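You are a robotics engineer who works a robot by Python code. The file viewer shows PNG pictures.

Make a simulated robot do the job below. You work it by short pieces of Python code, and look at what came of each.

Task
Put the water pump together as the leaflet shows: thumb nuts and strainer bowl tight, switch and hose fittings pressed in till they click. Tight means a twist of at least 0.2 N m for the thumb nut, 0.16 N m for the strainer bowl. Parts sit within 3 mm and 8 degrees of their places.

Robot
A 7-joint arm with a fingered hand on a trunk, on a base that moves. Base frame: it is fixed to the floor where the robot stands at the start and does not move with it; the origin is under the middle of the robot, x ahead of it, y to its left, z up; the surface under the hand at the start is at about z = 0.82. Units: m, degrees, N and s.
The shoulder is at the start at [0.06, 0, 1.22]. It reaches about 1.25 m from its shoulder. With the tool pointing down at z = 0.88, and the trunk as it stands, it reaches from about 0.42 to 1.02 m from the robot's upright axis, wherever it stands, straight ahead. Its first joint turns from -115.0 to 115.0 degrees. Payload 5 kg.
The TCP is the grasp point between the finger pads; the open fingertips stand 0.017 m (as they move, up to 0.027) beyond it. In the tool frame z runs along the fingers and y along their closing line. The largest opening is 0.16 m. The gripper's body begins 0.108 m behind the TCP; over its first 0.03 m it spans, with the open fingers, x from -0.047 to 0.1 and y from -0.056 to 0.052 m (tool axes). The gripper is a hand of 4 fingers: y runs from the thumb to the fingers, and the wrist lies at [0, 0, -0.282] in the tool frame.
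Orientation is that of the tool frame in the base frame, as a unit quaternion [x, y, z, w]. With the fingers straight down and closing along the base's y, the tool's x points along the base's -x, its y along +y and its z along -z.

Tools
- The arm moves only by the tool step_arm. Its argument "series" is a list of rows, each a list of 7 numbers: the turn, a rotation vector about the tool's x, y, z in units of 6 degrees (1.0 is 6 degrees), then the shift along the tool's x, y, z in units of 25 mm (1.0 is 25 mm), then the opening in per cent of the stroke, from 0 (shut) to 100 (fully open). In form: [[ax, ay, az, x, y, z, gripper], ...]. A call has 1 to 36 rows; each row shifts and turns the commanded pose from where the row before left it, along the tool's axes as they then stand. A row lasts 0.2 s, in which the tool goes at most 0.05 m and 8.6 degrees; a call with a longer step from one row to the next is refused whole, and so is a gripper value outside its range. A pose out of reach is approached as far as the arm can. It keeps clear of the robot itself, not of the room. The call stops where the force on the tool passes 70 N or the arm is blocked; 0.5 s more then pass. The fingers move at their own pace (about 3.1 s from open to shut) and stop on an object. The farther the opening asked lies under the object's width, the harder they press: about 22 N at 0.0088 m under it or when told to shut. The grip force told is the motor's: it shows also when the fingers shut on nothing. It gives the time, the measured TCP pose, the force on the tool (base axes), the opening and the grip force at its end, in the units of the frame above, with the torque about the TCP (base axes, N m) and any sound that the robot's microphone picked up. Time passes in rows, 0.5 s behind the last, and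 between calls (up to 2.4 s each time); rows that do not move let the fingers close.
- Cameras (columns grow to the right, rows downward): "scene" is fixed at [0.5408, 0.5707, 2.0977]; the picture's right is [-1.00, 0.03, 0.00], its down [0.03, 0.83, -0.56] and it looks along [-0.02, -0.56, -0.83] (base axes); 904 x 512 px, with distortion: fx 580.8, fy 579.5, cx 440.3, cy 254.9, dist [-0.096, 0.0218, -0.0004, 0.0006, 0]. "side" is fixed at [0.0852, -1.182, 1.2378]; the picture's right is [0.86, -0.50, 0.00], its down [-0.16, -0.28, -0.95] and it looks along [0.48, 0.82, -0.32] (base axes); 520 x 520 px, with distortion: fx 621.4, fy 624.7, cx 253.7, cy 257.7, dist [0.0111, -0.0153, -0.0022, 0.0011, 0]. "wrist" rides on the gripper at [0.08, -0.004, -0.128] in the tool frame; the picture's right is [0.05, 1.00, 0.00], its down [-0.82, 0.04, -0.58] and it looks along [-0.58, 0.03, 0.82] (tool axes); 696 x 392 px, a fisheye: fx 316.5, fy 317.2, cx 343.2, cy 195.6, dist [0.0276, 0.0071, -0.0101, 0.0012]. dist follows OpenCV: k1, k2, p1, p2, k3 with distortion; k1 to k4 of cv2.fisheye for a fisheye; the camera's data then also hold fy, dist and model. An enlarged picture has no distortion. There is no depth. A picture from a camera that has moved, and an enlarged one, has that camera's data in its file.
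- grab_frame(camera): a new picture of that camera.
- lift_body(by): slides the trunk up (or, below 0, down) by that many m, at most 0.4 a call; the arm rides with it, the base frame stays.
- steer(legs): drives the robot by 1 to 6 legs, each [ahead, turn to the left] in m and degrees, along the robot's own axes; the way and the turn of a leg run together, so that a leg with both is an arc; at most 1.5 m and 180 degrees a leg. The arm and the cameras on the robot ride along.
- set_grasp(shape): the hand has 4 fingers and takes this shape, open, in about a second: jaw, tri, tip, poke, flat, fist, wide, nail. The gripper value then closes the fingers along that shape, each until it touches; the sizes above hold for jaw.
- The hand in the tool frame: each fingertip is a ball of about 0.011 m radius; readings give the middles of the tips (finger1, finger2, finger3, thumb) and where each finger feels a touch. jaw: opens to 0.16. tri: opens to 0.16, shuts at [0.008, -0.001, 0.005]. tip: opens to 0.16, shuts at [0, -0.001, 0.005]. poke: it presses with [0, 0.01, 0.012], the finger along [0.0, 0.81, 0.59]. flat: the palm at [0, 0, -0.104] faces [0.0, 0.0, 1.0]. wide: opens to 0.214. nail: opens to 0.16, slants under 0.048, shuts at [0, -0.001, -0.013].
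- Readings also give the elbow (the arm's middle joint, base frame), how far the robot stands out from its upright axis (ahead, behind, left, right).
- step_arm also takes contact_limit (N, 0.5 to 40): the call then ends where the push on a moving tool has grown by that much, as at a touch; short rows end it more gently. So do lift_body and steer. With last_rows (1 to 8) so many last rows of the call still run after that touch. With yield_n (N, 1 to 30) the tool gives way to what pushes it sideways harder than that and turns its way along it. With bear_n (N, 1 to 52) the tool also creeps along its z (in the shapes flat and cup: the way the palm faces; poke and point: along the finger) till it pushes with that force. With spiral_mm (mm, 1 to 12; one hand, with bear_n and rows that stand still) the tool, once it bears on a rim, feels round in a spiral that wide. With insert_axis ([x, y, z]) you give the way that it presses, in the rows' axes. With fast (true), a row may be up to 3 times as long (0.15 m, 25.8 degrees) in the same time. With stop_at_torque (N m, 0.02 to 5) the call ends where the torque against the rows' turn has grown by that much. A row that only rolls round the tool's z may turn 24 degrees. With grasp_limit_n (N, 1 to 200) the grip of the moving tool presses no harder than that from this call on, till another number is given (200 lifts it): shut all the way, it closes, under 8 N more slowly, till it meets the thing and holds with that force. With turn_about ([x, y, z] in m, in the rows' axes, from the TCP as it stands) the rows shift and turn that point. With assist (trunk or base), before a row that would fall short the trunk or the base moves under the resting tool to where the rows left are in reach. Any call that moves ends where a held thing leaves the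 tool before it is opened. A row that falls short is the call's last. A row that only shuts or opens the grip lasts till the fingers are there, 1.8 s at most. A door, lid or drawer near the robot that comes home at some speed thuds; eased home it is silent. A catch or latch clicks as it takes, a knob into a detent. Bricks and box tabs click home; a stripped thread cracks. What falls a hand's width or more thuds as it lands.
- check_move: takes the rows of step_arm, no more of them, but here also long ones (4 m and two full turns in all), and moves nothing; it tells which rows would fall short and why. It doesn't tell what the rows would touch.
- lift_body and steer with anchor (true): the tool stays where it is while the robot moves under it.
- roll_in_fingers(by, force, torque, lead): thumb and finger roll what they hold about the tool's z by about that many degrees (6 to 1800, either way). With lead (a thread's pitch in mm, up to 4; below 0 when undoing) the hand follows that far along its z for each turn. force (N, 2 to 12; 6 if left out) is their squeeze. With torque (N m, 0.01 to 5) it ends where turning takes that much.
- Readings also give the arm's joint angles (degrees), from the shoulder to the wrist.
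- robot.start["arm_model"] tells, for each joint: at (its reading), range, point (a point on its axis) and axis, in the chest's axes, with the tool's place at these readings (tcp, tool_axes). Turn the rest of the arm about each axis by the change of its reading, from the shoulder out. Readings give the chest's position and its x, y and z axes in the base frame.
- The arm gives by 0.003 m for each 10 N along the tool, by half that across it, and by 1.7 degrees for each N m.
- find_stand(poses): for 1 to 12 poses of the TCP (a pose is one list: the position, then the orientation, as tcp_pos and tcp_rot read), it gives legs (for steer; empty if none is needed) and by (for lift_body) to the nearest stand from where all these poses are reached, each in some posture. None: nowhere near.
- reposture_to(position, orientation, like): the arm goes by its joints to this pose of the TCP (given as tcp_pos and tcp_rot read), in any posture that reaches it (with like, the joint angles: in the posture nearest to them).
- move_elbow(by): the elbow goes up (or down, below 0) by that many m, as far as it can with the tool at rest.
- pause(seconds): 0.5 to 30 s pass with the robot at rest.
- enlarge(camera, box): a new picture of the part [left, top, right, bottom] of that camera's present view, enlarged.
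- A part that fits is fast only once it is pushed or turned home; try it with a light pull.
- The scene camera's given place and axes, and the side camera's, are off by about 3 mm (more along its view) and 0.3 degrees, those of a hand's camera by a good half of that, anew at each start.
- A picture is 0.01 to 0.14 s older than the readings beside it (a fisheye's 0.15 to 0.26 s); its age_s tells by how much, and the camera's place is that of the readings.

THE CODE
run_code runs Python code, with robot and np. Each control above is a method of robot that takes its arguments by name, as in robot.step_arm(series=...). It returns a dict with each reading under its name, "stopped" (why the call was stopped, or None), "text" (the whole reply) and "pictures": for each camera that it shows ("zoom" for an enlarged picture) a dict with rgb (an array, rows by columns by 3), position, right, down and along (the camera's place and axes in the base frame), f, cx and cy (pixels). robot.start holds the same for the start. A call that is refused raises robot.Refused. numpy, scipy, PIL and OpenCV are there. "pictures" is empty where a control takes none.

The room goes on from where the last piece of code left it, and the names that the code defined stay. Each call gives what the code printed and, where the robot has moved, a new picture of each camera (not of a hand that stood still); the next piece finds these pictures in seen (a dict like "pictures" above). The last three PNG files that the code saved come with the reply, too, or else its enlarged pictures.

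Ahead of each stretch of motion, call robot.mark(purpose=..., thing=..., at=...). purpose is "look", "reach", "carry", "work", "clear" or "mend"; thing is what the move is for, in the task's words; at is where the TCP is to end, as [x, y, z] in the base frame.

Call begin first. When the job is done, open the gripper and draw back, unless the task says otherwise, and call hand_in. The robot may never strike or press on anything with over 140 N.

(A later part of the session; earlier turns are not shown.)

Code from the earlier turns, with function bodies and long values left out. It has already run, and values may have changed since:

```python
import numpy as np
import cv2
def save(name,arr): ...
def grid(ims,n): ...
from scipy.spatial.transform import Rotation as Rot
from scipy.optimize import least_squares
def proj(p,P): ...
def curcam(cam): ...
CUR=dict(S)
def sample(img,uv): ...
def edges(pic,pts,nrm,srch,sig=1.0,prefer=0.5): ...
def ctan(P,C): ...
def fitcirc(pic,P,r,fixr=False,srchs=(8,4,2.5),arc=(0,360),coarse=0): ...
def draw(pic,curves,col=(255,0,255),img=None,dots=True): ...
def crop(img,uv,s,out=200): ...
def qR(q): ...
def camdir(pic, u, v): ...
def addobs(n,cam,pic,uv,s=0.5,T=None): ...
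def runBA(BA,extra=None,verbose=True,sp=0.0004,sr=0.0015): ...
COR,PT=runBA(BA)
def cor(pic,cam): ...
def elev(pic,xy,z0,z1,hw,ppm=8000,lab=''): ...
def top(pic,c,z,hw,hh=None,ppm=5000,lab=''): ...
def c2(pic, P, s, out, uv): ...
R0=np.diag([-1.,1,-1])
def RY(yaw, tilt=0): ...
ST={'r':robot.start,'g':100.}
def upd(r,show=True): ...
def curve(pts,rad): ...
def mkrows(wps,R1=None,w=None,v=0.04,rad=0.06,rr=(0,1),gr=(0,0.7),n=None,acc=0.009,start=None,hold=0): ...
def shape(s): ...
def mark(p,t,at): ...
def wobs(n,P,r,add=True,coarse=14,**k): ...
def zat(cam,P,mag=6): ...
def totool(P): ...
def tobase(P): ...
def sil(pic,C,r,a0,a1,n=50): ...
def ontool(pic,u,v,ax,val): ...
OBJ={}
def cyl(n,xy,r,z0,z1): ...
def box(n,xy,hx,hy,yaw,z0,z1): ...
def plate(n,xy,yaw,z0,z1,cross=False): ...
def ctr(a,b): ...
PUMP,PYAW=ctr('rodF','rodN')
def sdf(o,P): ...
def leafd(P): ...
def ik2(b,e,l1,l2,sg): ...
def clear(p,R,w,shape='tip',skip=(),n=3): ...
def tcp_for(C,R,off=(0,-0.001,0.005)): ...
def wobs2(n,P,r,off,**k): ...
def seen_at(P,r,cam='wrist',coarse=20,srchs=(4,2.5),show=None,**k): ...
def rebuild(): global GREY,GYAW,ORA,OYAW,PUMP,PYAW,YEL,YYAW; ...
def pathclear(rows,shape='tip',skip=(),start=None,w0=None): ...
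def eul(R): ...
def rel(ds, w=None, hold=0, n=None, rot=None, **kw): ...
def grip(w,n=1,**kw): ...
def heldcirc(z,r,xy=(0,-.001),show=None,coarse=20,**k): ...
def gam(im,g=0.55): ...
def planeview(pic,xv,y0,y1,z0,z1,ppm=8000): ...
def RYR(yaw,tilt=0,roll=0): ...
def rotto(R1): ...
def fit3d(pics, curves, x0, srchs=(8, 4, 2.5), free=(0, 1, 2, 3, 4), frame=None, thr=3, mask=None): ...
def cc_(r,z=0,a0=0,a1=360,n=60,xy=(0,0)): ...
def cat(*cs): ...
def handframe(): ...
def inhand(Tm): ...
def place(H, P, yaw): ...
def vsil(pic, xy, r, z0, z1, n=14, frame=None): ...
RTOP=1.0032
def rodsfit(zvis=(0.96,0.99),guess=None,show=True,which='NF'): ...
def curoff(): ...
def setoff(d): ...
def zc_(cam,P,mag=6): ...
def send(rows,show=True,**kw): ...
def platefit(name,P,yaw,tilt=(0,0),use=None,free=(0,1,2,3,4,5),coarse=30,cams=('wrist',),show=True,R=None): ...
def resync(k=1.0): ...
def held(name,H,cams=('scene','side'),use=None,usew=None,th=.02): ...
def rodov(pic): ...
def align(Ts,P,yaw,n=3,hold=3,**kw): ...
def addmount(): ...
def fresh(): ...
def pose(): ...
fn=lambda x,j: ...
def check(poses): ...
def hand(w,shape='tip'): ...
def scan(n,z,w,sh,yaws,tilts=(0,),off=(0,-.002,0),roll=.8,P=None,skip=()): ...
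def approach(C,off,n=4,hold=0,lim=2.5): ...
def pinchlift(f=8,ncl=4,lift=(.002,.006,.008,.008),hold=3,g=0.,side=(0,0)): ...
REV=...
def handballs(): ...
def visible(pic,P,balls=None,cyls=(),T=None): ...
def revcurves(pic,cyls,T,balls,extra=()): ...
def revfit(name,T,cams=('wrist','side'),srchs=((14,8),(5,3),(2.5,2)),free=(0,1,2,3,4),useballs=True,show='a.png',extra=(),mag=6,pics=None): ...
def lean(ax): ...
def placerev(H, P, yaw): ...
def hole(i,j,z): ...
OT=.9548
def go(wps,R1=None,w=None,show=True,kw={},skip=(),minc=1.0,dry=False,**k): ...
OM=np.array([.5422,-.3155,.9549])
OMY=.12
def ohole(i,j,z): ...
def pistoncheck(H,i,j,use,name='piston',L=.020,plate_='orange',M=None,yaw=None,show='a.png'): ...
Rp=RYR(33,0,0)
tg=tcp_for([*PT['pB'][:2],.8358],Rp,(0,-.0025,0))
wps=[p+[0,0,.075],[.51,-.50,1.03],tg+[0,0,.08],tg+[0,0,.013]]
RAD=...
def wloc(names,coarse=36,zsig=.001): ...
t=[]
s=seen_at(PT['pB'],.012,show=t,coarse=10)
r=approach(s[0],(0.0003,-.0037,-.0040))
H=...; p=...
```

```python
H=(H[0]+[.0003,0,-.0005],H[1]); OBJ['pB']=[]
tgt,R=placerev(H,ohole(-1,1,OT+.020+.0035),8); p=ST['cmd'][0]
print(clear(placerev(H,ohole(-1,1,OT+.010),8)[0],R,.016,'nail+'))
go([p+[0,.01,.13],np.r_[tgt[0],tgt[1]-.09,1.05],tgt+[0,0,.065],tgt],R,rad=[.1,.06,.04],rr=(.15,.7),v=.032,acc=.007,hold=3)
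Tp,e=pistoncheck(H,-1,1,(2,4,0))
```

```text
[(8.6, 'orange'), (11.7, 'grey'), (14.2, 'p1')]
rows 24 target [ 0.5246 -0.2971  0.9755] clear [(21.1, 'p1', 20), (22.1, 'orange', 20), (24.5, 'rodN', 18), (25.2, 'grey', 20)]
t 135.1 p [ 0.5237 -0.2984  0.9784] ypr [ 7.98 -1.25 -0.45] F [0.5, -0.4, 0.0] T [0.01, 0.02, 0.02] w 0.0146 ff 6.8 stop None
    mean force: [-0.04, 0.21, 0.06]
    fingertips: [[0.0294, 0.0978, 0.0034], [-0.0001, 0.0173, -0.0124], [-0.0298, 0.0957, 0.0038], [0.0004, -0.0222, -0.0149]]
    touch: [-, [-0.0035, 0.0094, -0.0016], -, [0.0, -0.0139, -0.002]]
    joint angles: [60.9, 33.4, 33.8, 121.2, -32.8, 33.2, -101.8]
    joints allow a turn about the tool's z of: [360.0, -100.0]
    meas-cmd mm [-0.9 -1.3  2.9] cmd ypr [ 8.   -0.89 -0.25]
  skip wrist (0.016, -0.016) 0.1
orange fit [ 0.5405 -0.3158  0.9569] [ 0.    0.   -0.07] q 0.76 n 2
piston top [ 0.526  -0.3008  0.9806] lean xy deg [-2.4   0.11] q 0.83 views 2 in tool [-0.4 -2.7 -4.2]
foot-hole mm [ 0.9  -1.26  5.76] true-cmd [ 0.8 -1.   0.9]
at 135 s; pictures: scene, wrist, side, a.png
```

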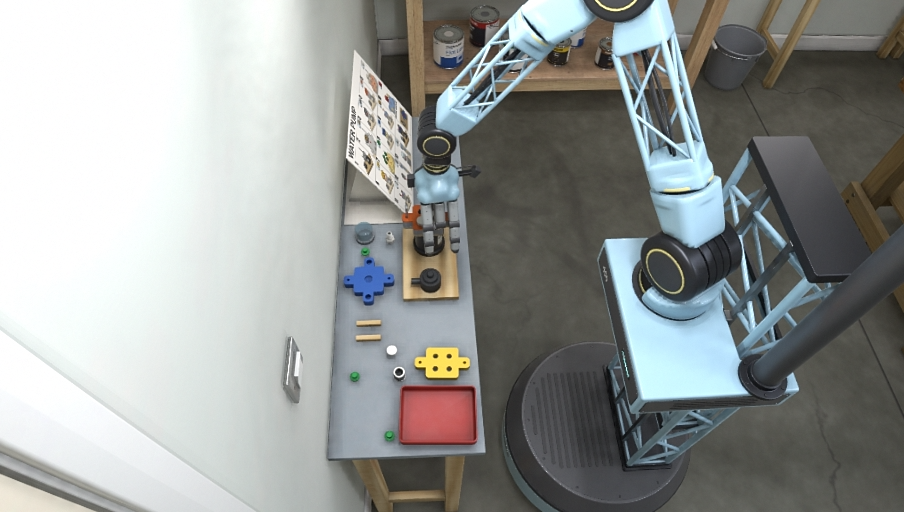

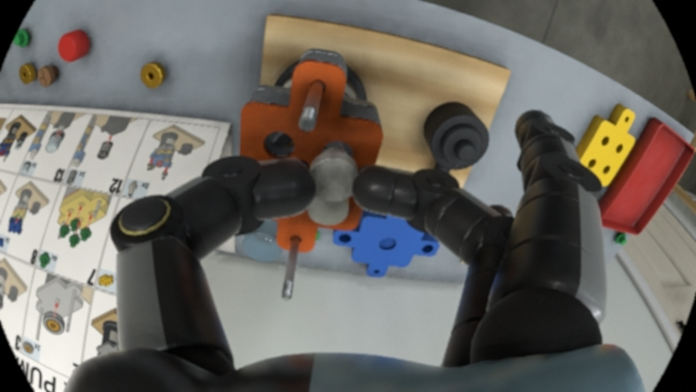

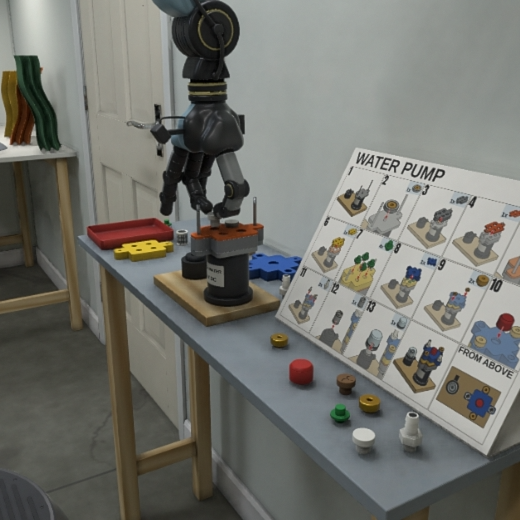

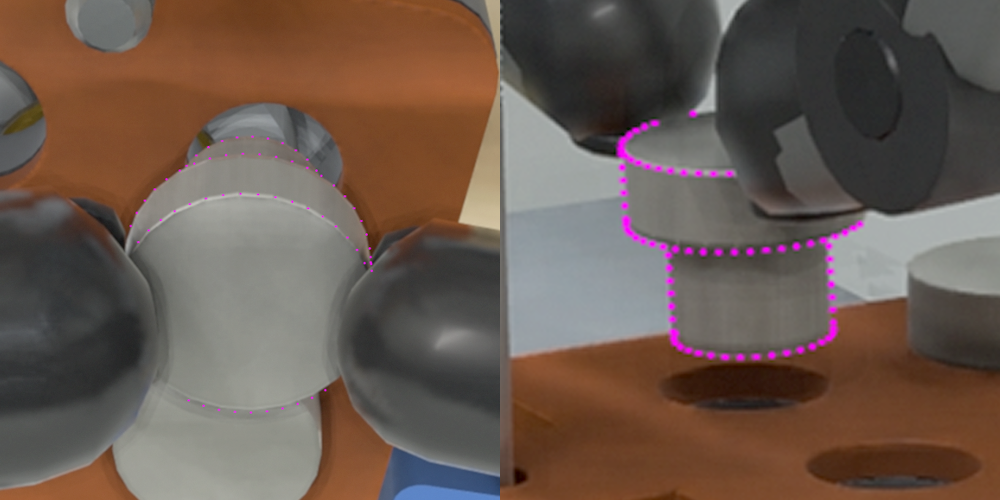

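```python
def stackloc(feats,occ=(),coarse=30,show=None):
    # feats: list of (centre, r); occ: list of (T,cyls)
    balls=handballs(); pics=[];cur=[];obs=[]
    rods=[((np.r_[PT[n][:2],RTOP],np.eye(3)),[(.0032,-.07,-.0005)]) for n in('rodN','rodF')] if OBJ.get('rodN') else []
    for C,r in feats:
        C=np.array(C,float); u,v=proj(CUR['wrist'],C+curoff())[0]
        if not(8<u<688 and 8<v<345): continue
        pic=zc_('wrist',C); Q,Tn=cc_(r,C[2],n=48,xy=C[:2]); ok=visible(pic,Q,balls)
        for T,cy in list(occ)+(rods if r>.0025 else []): ok&=visible(pic,Q,None,[(a+.0005,b,c) for a,b,c in cy],T)
        if ok.sum()<16: continue
        pics.append(pic); cur.append((Q[ok],Tn[ok]))
    # coarse common shift on a grid
    best=(-1,None); G=[]
    for pic,(Q,Tn) in zip(pics,cur):
        img=cv2.GaussianBlur(pic['rgb'].astype(np.float32),(0,0),2.0); G.append(img)
    g=np.arange(-.003,.0031,.00025); D=np.array([[a,b,c] for a in g for b in g for c in(-.002,-.001,0,.001,.002)]); sc_=np.zeros(len(D))
    for pic,(Q,Tn),img in zip(pics,cur,G):
        Q=Q[::2];Tn=Tn[::2]; uv=proj(pic,Q); t=proj(pic,Q+1e-4*Tn)-uv; t/=np.linalg.norm(t,axis=1)[:,None]; n=np.stack([t[:,1],-t[:,0]],1)
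        U=proj(pic,(Q[None]+D[:,None]).reshape(-1,3)).reshape(len(D),-1,2)
        sc_+=np.sqrt(np.minimum(np.linalg.norm(sample(img,U+1.5*n)-sample(img,U-1.5*n),axis=2),30)).sum(1)
    T,y,q,ims=fit3d(pics,cur,np.r_[D[sc_.argmax()],0,0,0],srchs=(5,3,2),free=(0,1,2),thr=1.2)
    setoff(y[:3]); print('stackloc',np.round(y[:3]*1000,2),'q',round(q,2),'n',len(pics),'true-cmd',np.round((pose()[0]-ST['cmd'][0])*1000,1))
    if show: save(show,grid([gam(crop(i,proj(p,c[0].mean(0))[0],330,240),.7) for i,p,c in zip(ims,pics,cur)],6))
RODT=lambda: [(np.r_[PT[n][:2],RTOP],.002) for n in('rodN','rodF')]
FILLED={(1,1)}
def pistoncheck(H,i,j,name='piston',L=.020):
    p,R=pose(); M,yaw,rh=(OM,OMY,.0085) if name=='piston' else (YM,YMY,.00635)
    hp=lambda a,b: M+Rot.from_euler('z',yaw,degrees=True).apply([a*.016,b*.016,0])
    hgt={'piston':.008,'green':.012}[name]
    occ=[((p+R@H[0],R@H[1]),REV[name])]+[((hp(a,b)+[0,0,hgt],np.eye(3)),REV[name][:-1]) for a,b in FILLED]
    stackloc(RODT()+[(hp(a,b),rh) for a in(-1,1) for b in(-1,1) if (a,b) not in FILLED],occ,show='b.png'); p,R=pose()
    Tp=revfit(name,(p+R@H[0],R@H[1]),srchs=((10,6),(4,3),(2.5,2)))
    e=Tp[0]-Tp[1][:,2]*L-hp(i,j)+([.0002,0,0] if name=='piston' else 0); print('foot-hole mm',np.round(e*1000,2)); return Tp,e
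Tp,e=pistoncheck(H,-1,1)
```

```text
stackloc [ 0.32  0.04 -0.59] q 0.66 n 4 true-cmd [ 0.5 -1.   1.5]
piston top [ 0.526  -0.3008  0.9806] lean xy deg [-2.29  0.08] q 0.89 views 2 in tool [-0.7 -2.7 -3.6]
foot-hole mm [ 0.85 -1.26  5.73]
at 135 s; pictures: b.png, a.png
```

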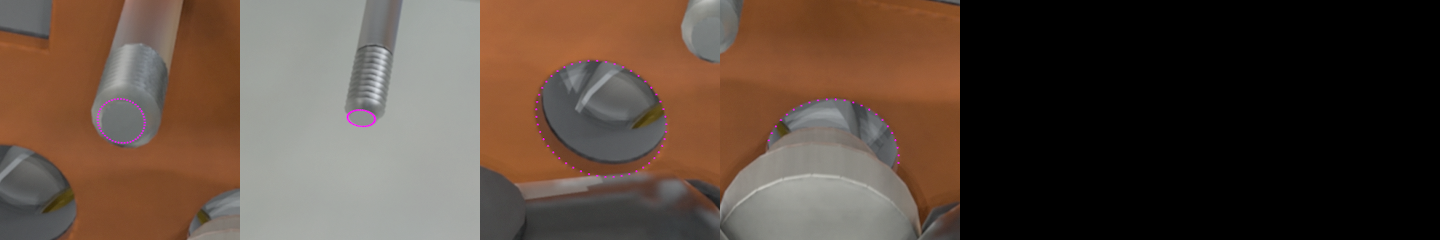

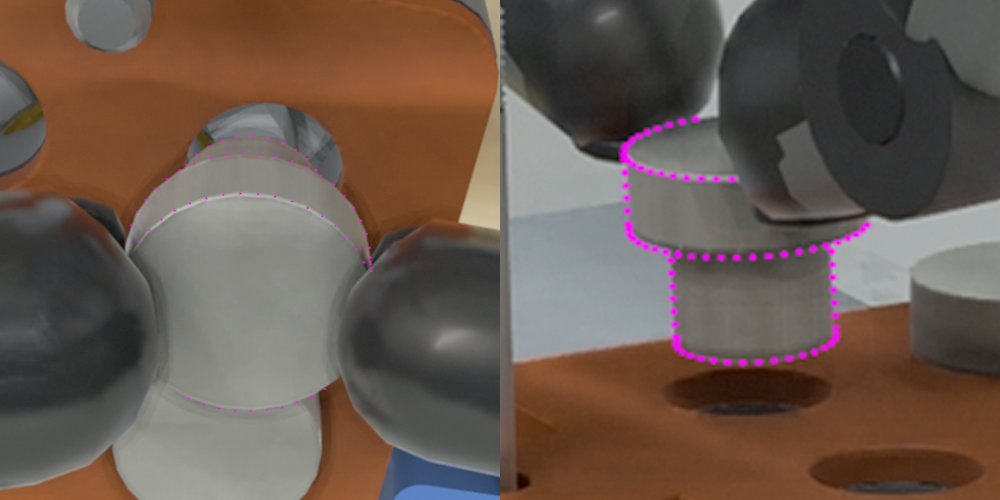

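```python
def fixrev(Tp,e,L,gap,n=3,hold=3,kr=1.0,**kw):
    p,R=pose(); dR=Rot.from_rotvec(Rot.from_matrix(lean(Tp[1][:,2]).T).as_rotvec()*kr); foot=Tp[0]-Tp[1][:,2]*L
    d=(foot-e+[0,0,gap])-(p+dR.apply(foot-p)); print('shift',np.round(d*1000,2),'turn',np.round(np.degrees(dR.as_rotvec()),2))
    return rel([(d,n)],rot=np.degrees(dR.as_rotvec()),hold=hold,**kw)
H=inhand(Tp); fixrev(Tp,e,.020,.0015)
Tp,e=pistoncheck(H,-1,1); H=inhand(Tp)
```

```text
shift [-0.2   1.23 -4.17] turn [0.08 2.29 0.  ]
t 136.4 p [ 0.5232 -0.2982  0.9719] ypr [8.04 1.01 0.21] F [-0.6, -0.7, 0.2] T [-0.01, -0.01, 0.04] w 0.0146 ff 6.8 stop None
    mean force: [-0.3, -0.07, -0.39]
    fingertips: [[0.0294, 0.0978, 0.0034], [-0.0001, 0.0173, -0.0124], [-0.0298, 0.0957, 0.0038], [0.0004, -0.0222, -0.0149]]
    touch: [-, [-0.0041, 0.0098, -0.0023], -, [0.0008, -0.0149, -0.0019]]
    joint angles: [59.6, 34.4, 33.1, 119.9, -32.9, 35.7, -101.3]
    joints allow a turn about the tool's z of: [360.0, -100.0]
    meas-cmd mm [-1.2 -2.3  0.6] cmd ypr [8.   1.37 0.15]
stackloc [-0.52 -0.44 -0.22] q 0.91 n 3 true-cmd [-0.7 -1.9  0.8]
piston top [ 0.5248 -0.3004  0.9756] lean xy deg [ 0.29 -0.19] q 0.82 views 2 in tool [-0.7 -2.8 -3.5]
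foot-hole mm [-1.24 -0.84  0.74]
at 136 s; pictures: scene, wrist, side, b.png, a.png
```

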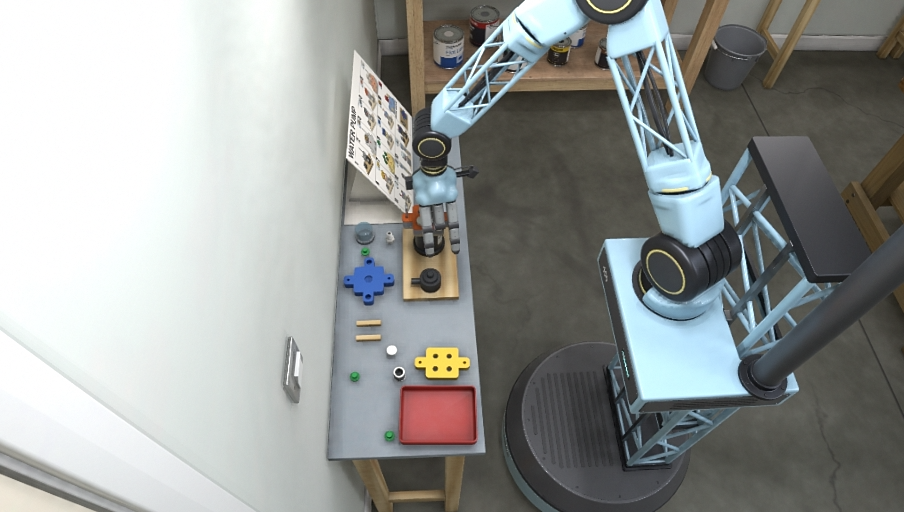

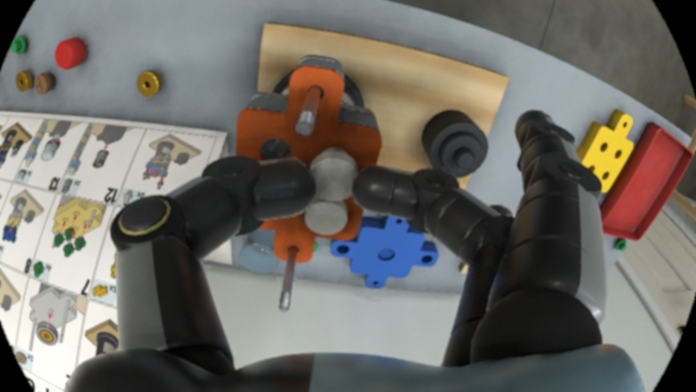

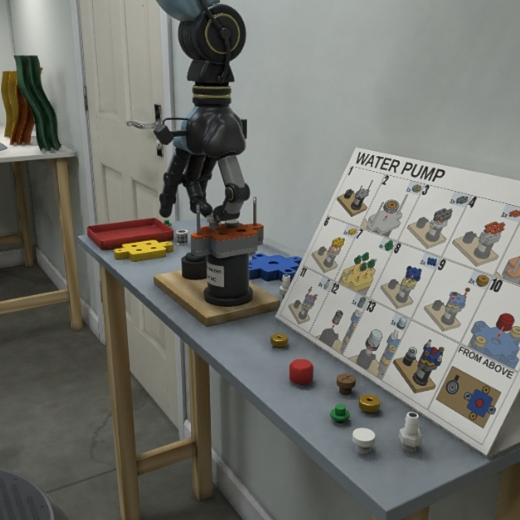

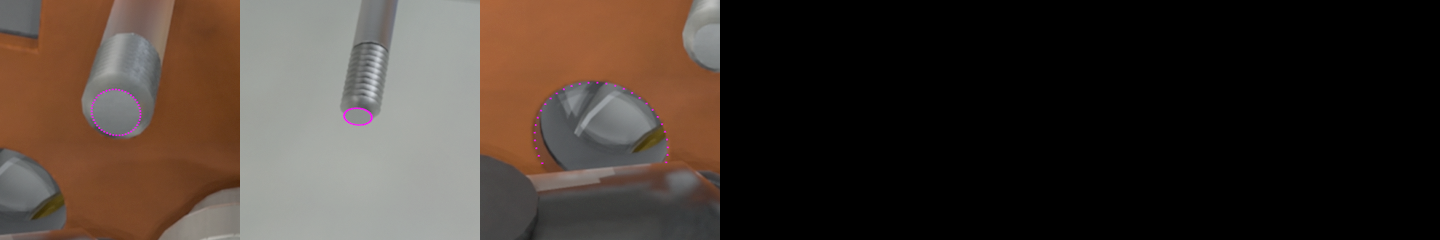

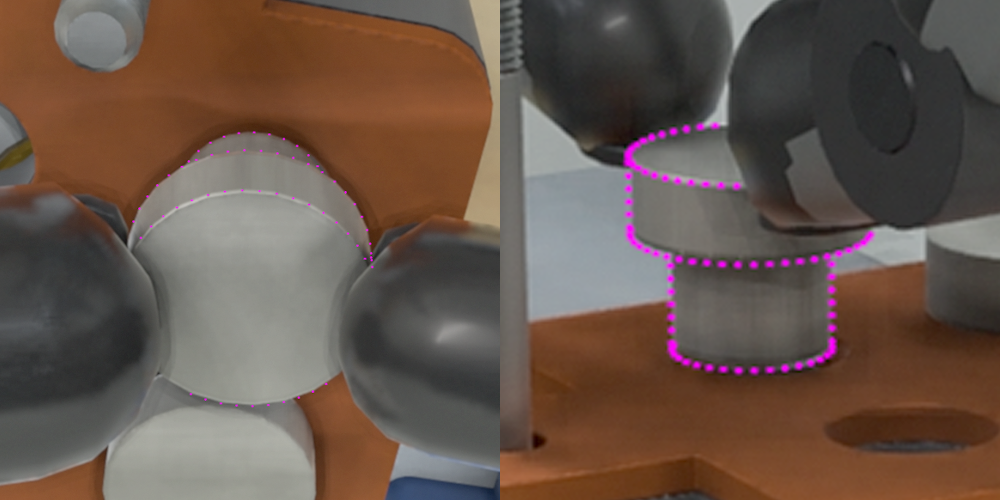

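```python
def insert(e,depth,lim=2.0,slow=.004):
    return rel([([-e[0],-e[1],0],2),([0,0,-e[2]-slow],5),([0,0,-(depth-slow)],max(1,int(round((depth-slow)/.002))))],contact_limit=lim,hold=2)
r=insert(e,.011)
a0=zc_('side',ohole(-1,1,.96)); b=zc_('wrist',tobase([0,0,0]),5)
save('a.png',np.hstack([gam(crop(a0['rgb'],proj(a0,ohole(-1,1,.96))[0],260,696)),gam(b['rgb'])]))
```

```text
t 138.9 p [ 0.5254 -0.2977  0.9639] ypr [8.04 1.1  0.19] F [0.1, 0.1, 1.9] T [-0.03, 0.02, 0.0] w 0.0 ff 0.0 stop stopped in row 10: the held thing left the tool; the commanded pose is now the measured one
    fingertips: [[0.0307, 0.1239, -0.0137], [0.0006, 0.0074, -0.0109], [-0.0301, 0.1244, -0.0137], [0.0011, -0.0143, -0.0138]]
    touch: [-, [-0.0001, 0.0052, -0.0051], -, [0.0003, -0.01, -0.004]]
    joint angles: [58.7, 35.3, 32.2, 119.9, -33.7, 34.9, -100.5]
    joints allow a turn about the tool's z of: [360.0, -100.0]
    stopped in row 10: the held thing left the tool; the commanded pose is now the measured one
    meas-cmd mm [0. 0. 0.] cmd ypr [8.04 1.1  0.19]
at 139 s; pictures: scene, wrist, side, a.png
```

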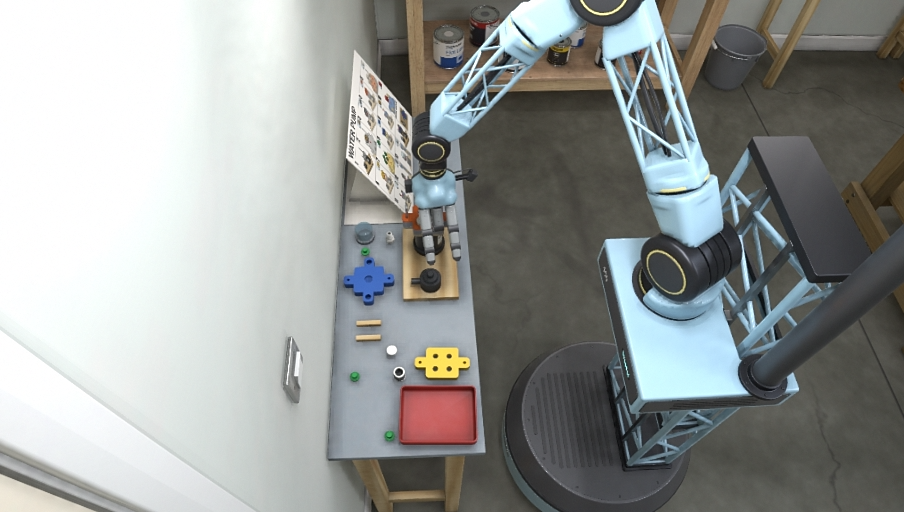

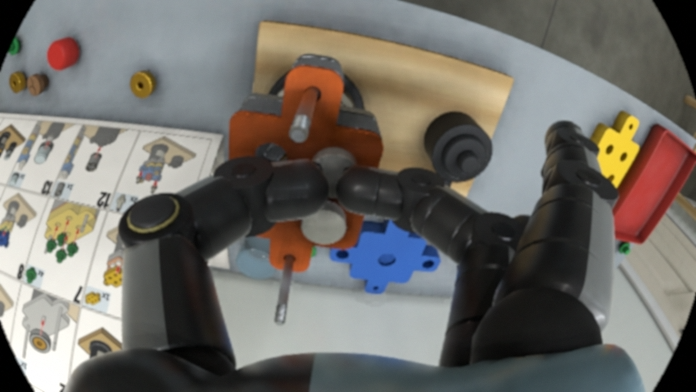

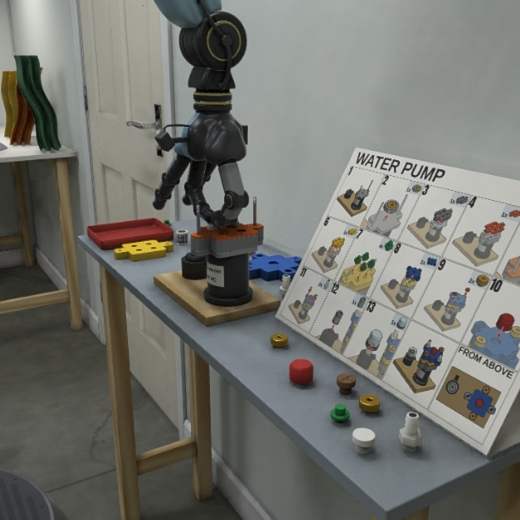

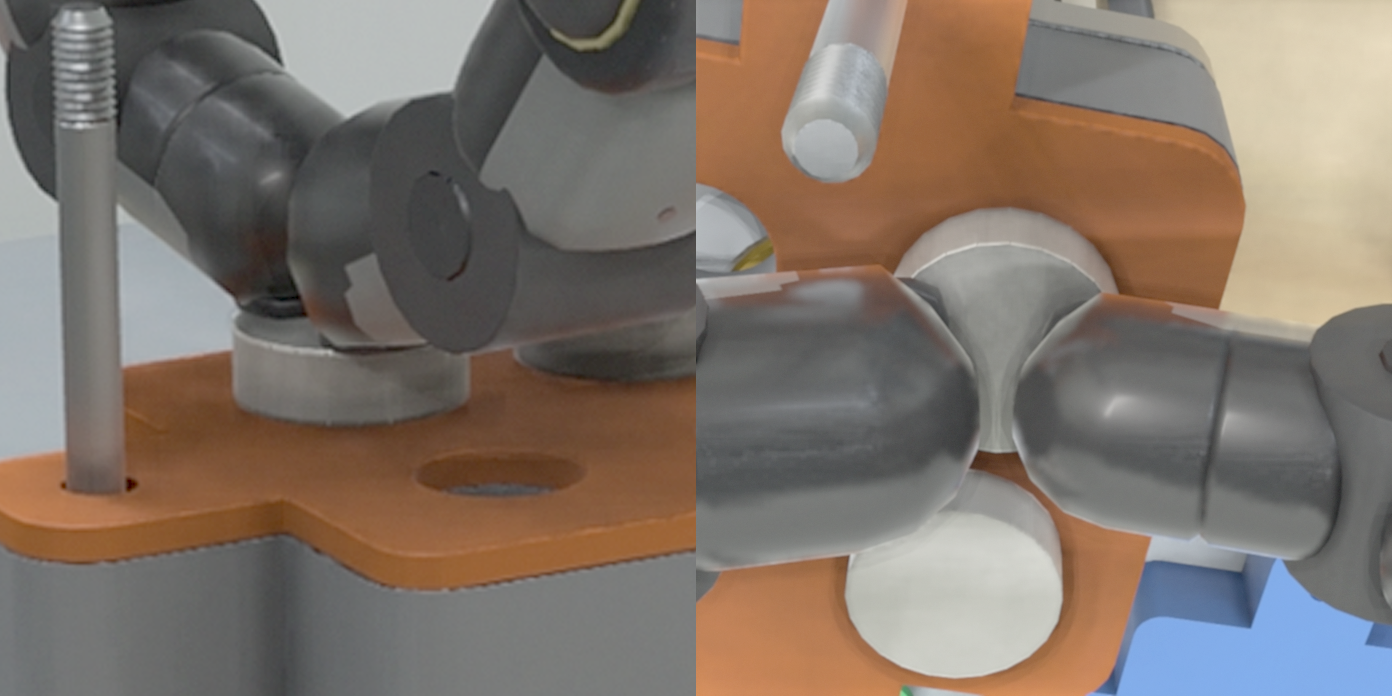

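```python
FILLED.add((-1,1)); OBJ['p2']=[]; cyl('p2',ohole(-1,1,0),.012,.955,.963)
scan('pA',.8355,.034,'nail+',(18,22,26,30))
p=ST['cmd'][0]; mark('clear','white piston',p+[0,0,.06])
Rp=RYR(22,0,0); tg=tcp_for([*PT['pA'][:2],.8352],Rp,(0,-.0033,0))
mark('reach','white piston',tg)
wps=[p+[0,0,.075],[.495,-.56,1.03],tg+[0,0,.09],tg+[0,0,.014]]
go(wps,Rp,w=.034,rad=[.04,.12,.05],rr=(.2,.8),gr=(.08,.5),hold=3,skip=['p2'])
wloc(['pA','g4','nut2','fitA','nut1'])
t=[]; s=seen_at(PT['pA'],.012,show=t,coarse=10); print(s,totool(s[0]))
save('a.png',np.hstack([gam(crop(zc_('side',[*PUMP[:2],.96])['rgb'],proj(zc_('side',[*PUMP[:2],.96]),[*PUMP[:2],.96])[0],300,600)),cv2.resize(t[0],(600,600))]))
```

```text
pA 18 0 [(13.0, 'fitA'), (16.2, 'g4'), (19.0, 'red')]
pA 22 0 [(10.8, 'fitA'), (18.9, 'g4'), (26.7, 'red')]
pA 26 0 [(7.8, 'fitA'), (21.9, 'g4'), (34.9, 'red')]
pA 30 0 [(4.2, 'fitA'), (25.0, 'g4'), (43.5, 'red')]
rows 23 target [ 0.4801 -0.7386  0.8492] clear [(10.3, 'fitA', 19), (12.5, 'orange', 0), (13.6, 'p1', 0), (15.6, 'grey', 0)]
t 143.6 p [ 0.4805 -0.7383  0.8496] ypr [22.06 -0.05 -0.08] F [-0.1, 0.0, -1.5] T [0.01, -0.01, 0.02] w 0.0321 ff 0.1 stop None
    mean force: [-0.02, 0.21, 0.04]
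    fingertips: [[0.0298, 0.1255, -0.0149], [-0.0005, 0.0278, -0.0116], [-0.0301, 0.1228, -0.0123], [0.0006, -0.0299, -0.0138]]
    joint angles: [76.5, 69.1, 32.3, 65.5, -37.5, 55.3, -152.2]
    joints allow a turn about the tool's z of: [360.0, -30.0]
    meas-cmd mm [0.4 0.3 0.4] cmd ypr [22.  0.  0.]
  no g4 0.47
  no fitA 0.47
  no nut1 0.0
wloc ['pA', 'nut2'] [-0.2 -0.2  0.6] res [ 0.1  0.  -0.1 -0. ]
true-cmd [ 0.6  0.5 -0.3]
(array([ 0.4813, -0.7417,  0.8394]), 0.01199, 0.88) [ 0.0008 -0.0036  0.0095]
at 144 s; pictures: scene, wrist, side, a.png
```

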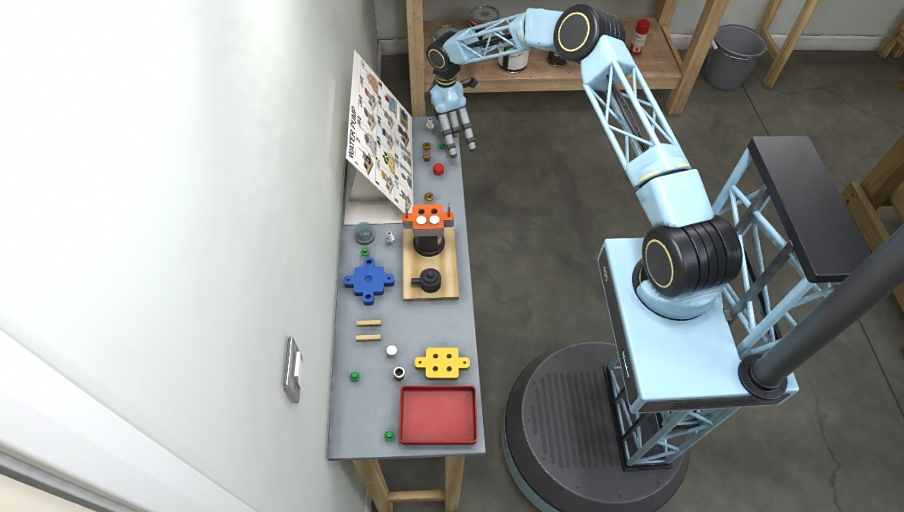

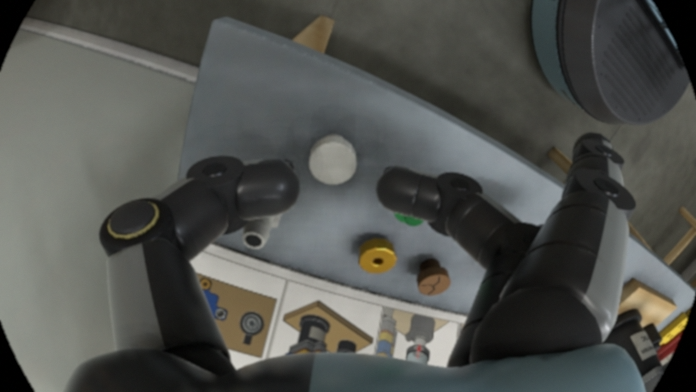

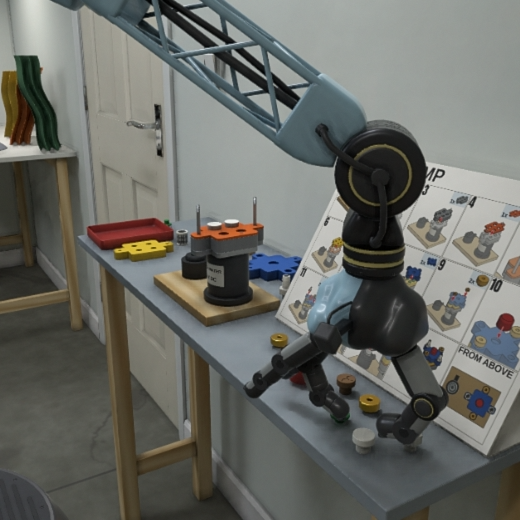

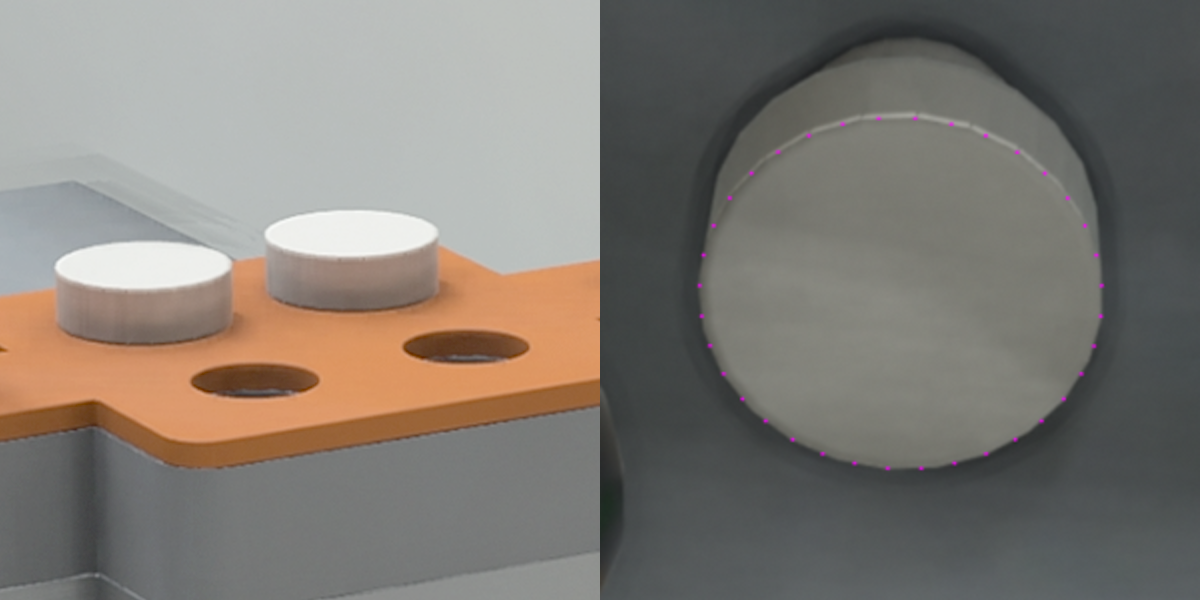

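```python
To=platefit('orange',OM,OMY,cams=('scene','side'),use=(2,4),free=(0,1,2,5),show=False); print((To[0]-OM)*1000); OM=To[0].copy(); OMY=eul(To[1]@R0)[0]
resync(.7)
def pickpiston(C,at,f=7,z=-.0046):
    r=approach(C,(0.0003,-.0035,z))
    if r['stopped']: return None
    mark('carry','white piston',at)
    pinchlift(f,ncl=6,lift=(.002,.006,.010,.012))
    p,R=pose(); Tp=revfit('piston',(tobase([0,-.0033,-.0035]),lean(R@[0,-.03,-1])),srchs=((20,12),(8,4),(2.5,2)))
    Tw=revfit('piston',Tp,cams=('wrist',),free=(0,1,2),srchs=((4,2.5),(2,)),show=None); H=inhand(Tw); return (H[0]+[.0003,0,-.0005],H[1])
H=pickpiston(s[0],ohole(1,-1,.96))
```

```text
orange fit [ 0.5423 -0.3158  0.955 ] [ 0.   0.  -0.1] q 1.0 n 4
[ 0.0602 -0.3416  0.1148]
approach mm [ -0.4  -0.3 -14.1]
t 145.0 p [ 0.4792 -0.7378  0.8342] ypr [22.03  0.09 -0.02] F [0.3, -0.6, 0.7] T [0.0, 0.0, 0.0] w 0.0321 ff 0.1 stop None
    fingertips: [[0.0298, 0.1255, -0.0149], [-0.0005, 0.0278, -0.0116], [-0.0301, 0.1228, -0.0123], [0.0006, -0.0299, -0.0138]]
    joint angles: [76.4, 70.1, 31.9, 65.3, -37.7, 54.5, -152.2]
    joints allow a turn about the tool's z of: [360.0, -30.0]
    meas-cmd mm [-0.9  0.7 -0.7] cmd ypr [22.  0.  0.]
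t 148.7 p [ 0.4795 -0.7371  0.8668] ypr [22.08  0.07  0.04] F [-0.4, -0.3, -0.7] T [0.03, 0.0, 0.0] w 0.0143 ff 7.2 stop None
    mean force: [-0.2, 0.13, -0.09]
    fingertips: [[0.0292, 0.0956, 0.0055], [0.0006, 0.0171, -0.0118], [-0.0302, 0.0933, 0.0049], [-0.0003, -0.0217, -0.0139]]
    touch: [-, [0.0003, 0.0101, -0.0029], -, [-0.0017, -0.0133, -0.0015]]
    joint angles: [76.7, 67.6, 32.5, 66.2, -36.8, 56.0, -152.4]
    joints allow a turn about the tool's z of: [360.0, -30.0]
    meas-cmd mm [-0.7  1.4  2.1] cmd ypr [22.  0.  0.]
piston top [ 0.4811 -0.7392  0.8705] lean xy deg [-1.49  2.07] q 0.5 views 2 in tool [-0.7 -2.6 -3.7]
piston top [ 0.4815 -0.7389  0.8693] lean xy deg [-1.49  2.07] q 0.67 views 1 in tool [-1.2 -2.5 -2.5]
at 149 s; pictures: scene, wrist, side, a.png
```

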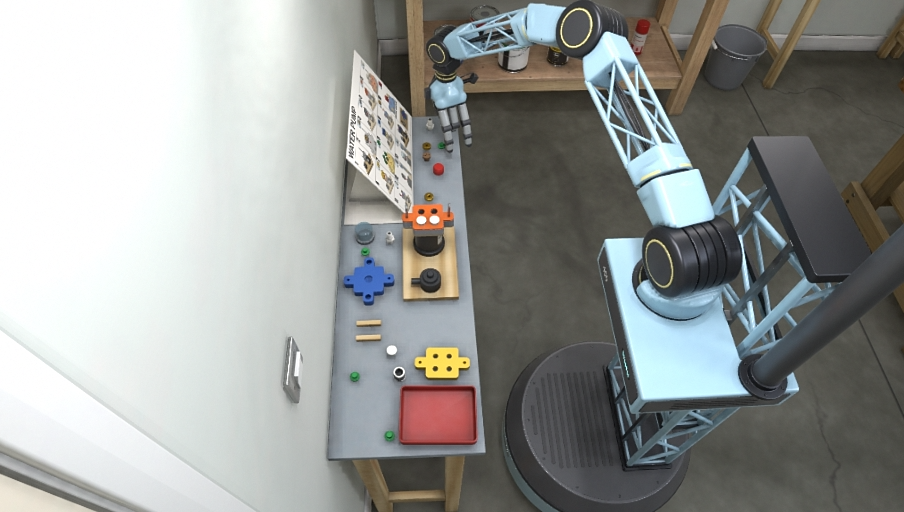

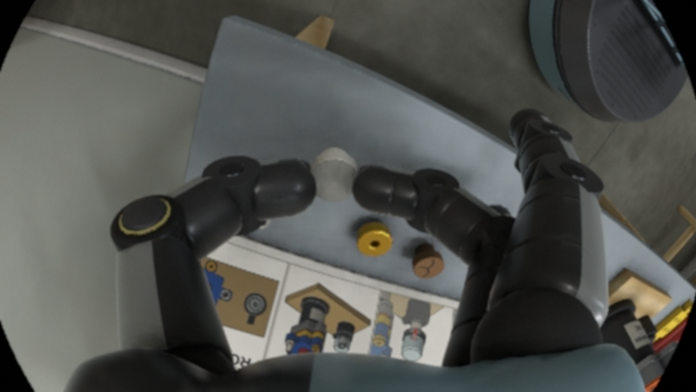

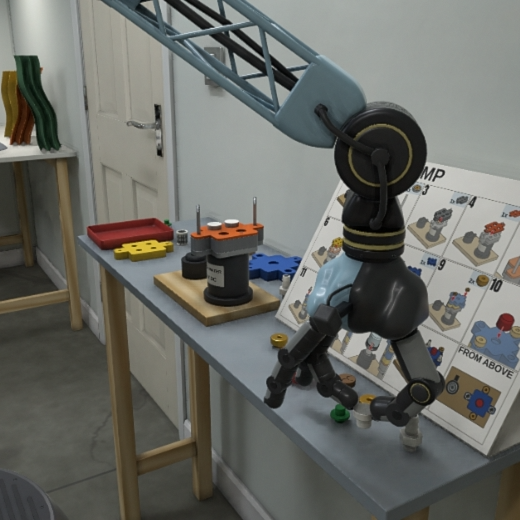

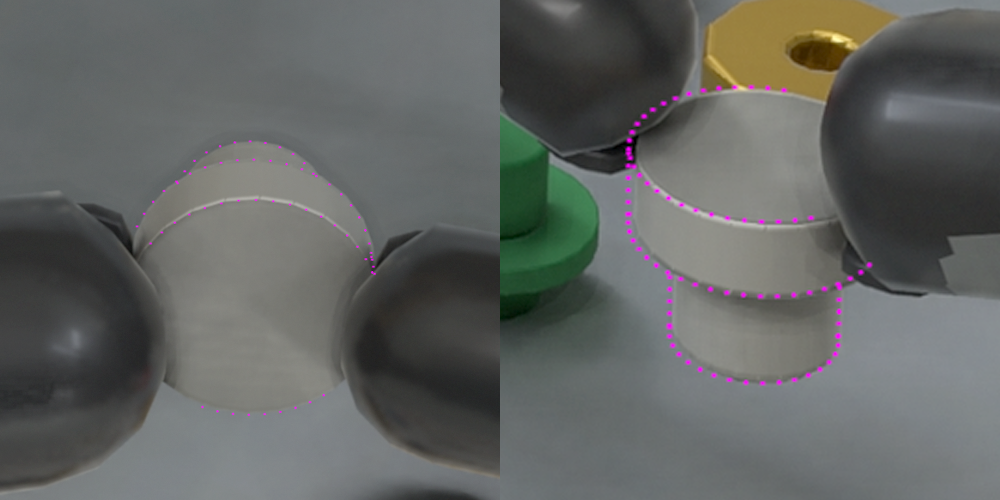

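```python
def revfit2(name,T,cams=('wrist','side'),srchs=(20,12,8,4,2.5,2),show='a.png',mag=6,osig=.0015):
    cyls=REV[name]; mid=T[0]+T[1][:,2]*cyls[-1][1]/2; pics=[zc_(c,mid,mag) for c in cams]; balls=handballs()
    x=np.r_[T[0],Rot.from_matrix(T[1]).as_euler('xyz')[:2],0,0,0]; rz=Rot.from_matrix(T[1]).as_euler('xyz')[2]; x0=x.copy()
    # x[:3]: place as the wrist sees it; x[5:]: wrist frame minus map frame
    def TT(x,j): return (x[:3] if cams[j]=='wrist' else x[:3]-x[5:]),Rot.from_euler('xyz',[x[3],x[4],rz]).as_matrix()
    for s in srchs:
        obs=[]
        for j,pic in enumerate(pics):
            Tj=TT(x,j); sh=TT(x,j)[0]-x[:3]; P,Tn=revcurves(pic,cyls,Tj,(balls[0]+sh,balls[1])); 
            if len(P)<6: obs.append(None); continue
            W=P@Tj[1].T+Tj[0]; uv=proj(pic,W); t=proj(pic,W+1e-4*Tn@Tj[1].T)-uv; t/=np.linalg.norm(t,axis=1)[:,None]+1e-12
            n=np.stack([t[:,1],-t[:,0]],1); e,g=edges(pic,uv,n,s if cams[j]=='wrist' else max(2,s*.6)); obs.append((P,e,n,np.clip((g-1.2)/6,0,1)))
        def res(x):
            out=[]
            for j,(pic,o) in enumerate(zip(pics,obs)):
                if o is None: continue
                p,R=TT(x,j); out.append(((proj(pic,o[0]@R.T+p)-o[1])*o[2]).sum(1)*o[3])
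            return np.concatenate(out+[x[5:]/osig*.7,(x[3:5]-x0[3:5])/.15])
        x=least_squares(res,x,loss='cauchy',f_scale=max(.7,s/5),x_scale=1e-3).x
    rr=res(x)[:-5]; q=np.mean(np.abs(rr)<1); Tw=TT(x,cams.index('wrist')); H=inhand(Tw)
    print(name,'in tool',np.round(H[0]*1000,1),'lean',np.round(np.degrees(Tw[1][:2,2]),2),'off',np.round(x[5:]*1000,1),'q',round(q,2))
    if show: save(show,np.hstack([gam(crop(draw(pic,[o[0]@TT(x,j)[1].T+TT(x,j)[0]]),proj(pic,mid)[0],max(.05,-cyls[-1][1]*1.8)*pic['f']/np.linalg.norm(mid-pic['position']),500),.7) for j,(pic,o) in enumerate(zip(pics,obs)) if o is not None]))
    return H
p,R=pose(); H=revfit2('piston',(tobase([-.001,-.0028,-.003]),np.eye(3)),srchs=(12,8,4,2.5,2))
```

```text
piston in tool [-1.4 -2.6 -2.3] lean [-0.75  0.67] off [-4.3 -4.3  2.9] q 0.91
at 149 s; pictures: a.png
```

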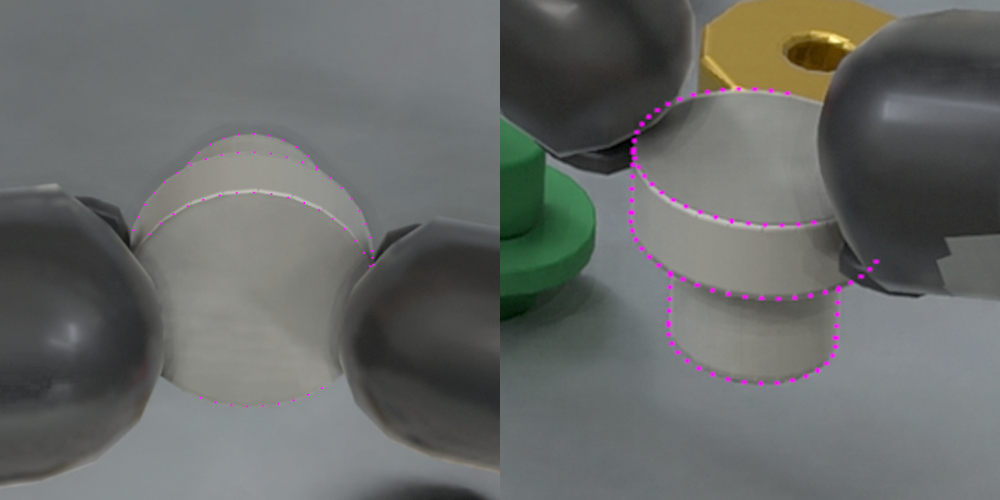

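```python
H=(H[0]+[.0007,0,-.0012],H[1]); OBJ['pA']=[]
tgt,R=placerev(H,ohole(1,-1,OT+.020+.0035),6); p=ST['cmd'][0]
print(clear(placerev(H,ohole(1,-1,OT+.009),6)[0],R,.016,'nail+'))
go([p+[0,.02,.15],np.r_[tgt[0]-.02,tgt[1]-.09,1.05],tgt+[0,0,.06],tgt],R,rad=[.12,.06,.04],rr=(.15,.7),v=.034,acc=.007,hold=3)
Tp,e=pistoncheck(H,1,-1); H=inhand(Tp)
```

```text
[(-0.3, 'p1'), (6.5, 'orange'), (9.6, 'grey')]
rows 25 target [ 0.557  -0.3293  0.9749] clear [(14.3, 'p1', 21), (19.1, 'fitA', 0), (21.1, 'orange', 21), (22.2, 'rodF', 19)]
t 153.8 p [ 0.5572 -0.329   0.9765] ypr [6.15 0.54 1.14] F [0.0, -0.1, -0.5] T [0.01, 0.02, -0.01] w 0.0144 ff 6.9 stop None
    mean force: [0.23, 0.21, -0.2]
    fingertips: [[0.0292, 0.0956, 0.0055], [0.0006, 0.0171, -0.0118], [-0.0302, 0.0933, 0.0049], [-0.0003, -0.0217, -0.0139]]
    touch: [-, [-0.0016, 0.0099, -0.0017], -, [-0.002, -0.0126, -0.0014]]
    joint angles: [59.9, 37.8, 33.4, 112.9, -31.0, 39.6, -103.2]
    joints allow a turn about the tool's z of: [350.0, -100.0]
    meas-cmd mm [0.2 0.4 1.6] cmd ypr [6.   0.52 0.94]
stackloc [-1.34 -0.22  1.52] q 0.72 n 4 true-cmd [1.5 0.6 0.1]
piston top [ 0.5594 -0.3313  0.979 ] lean xy deg [-0.49  0.  ] q 0.83 views 2 in tool [-0.5 -2.5 -4.1]
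foot-hole mm [1.51 0.6  4.  ]
at 154 s; pictures: scene, wrist, side, b.png, a.png
```

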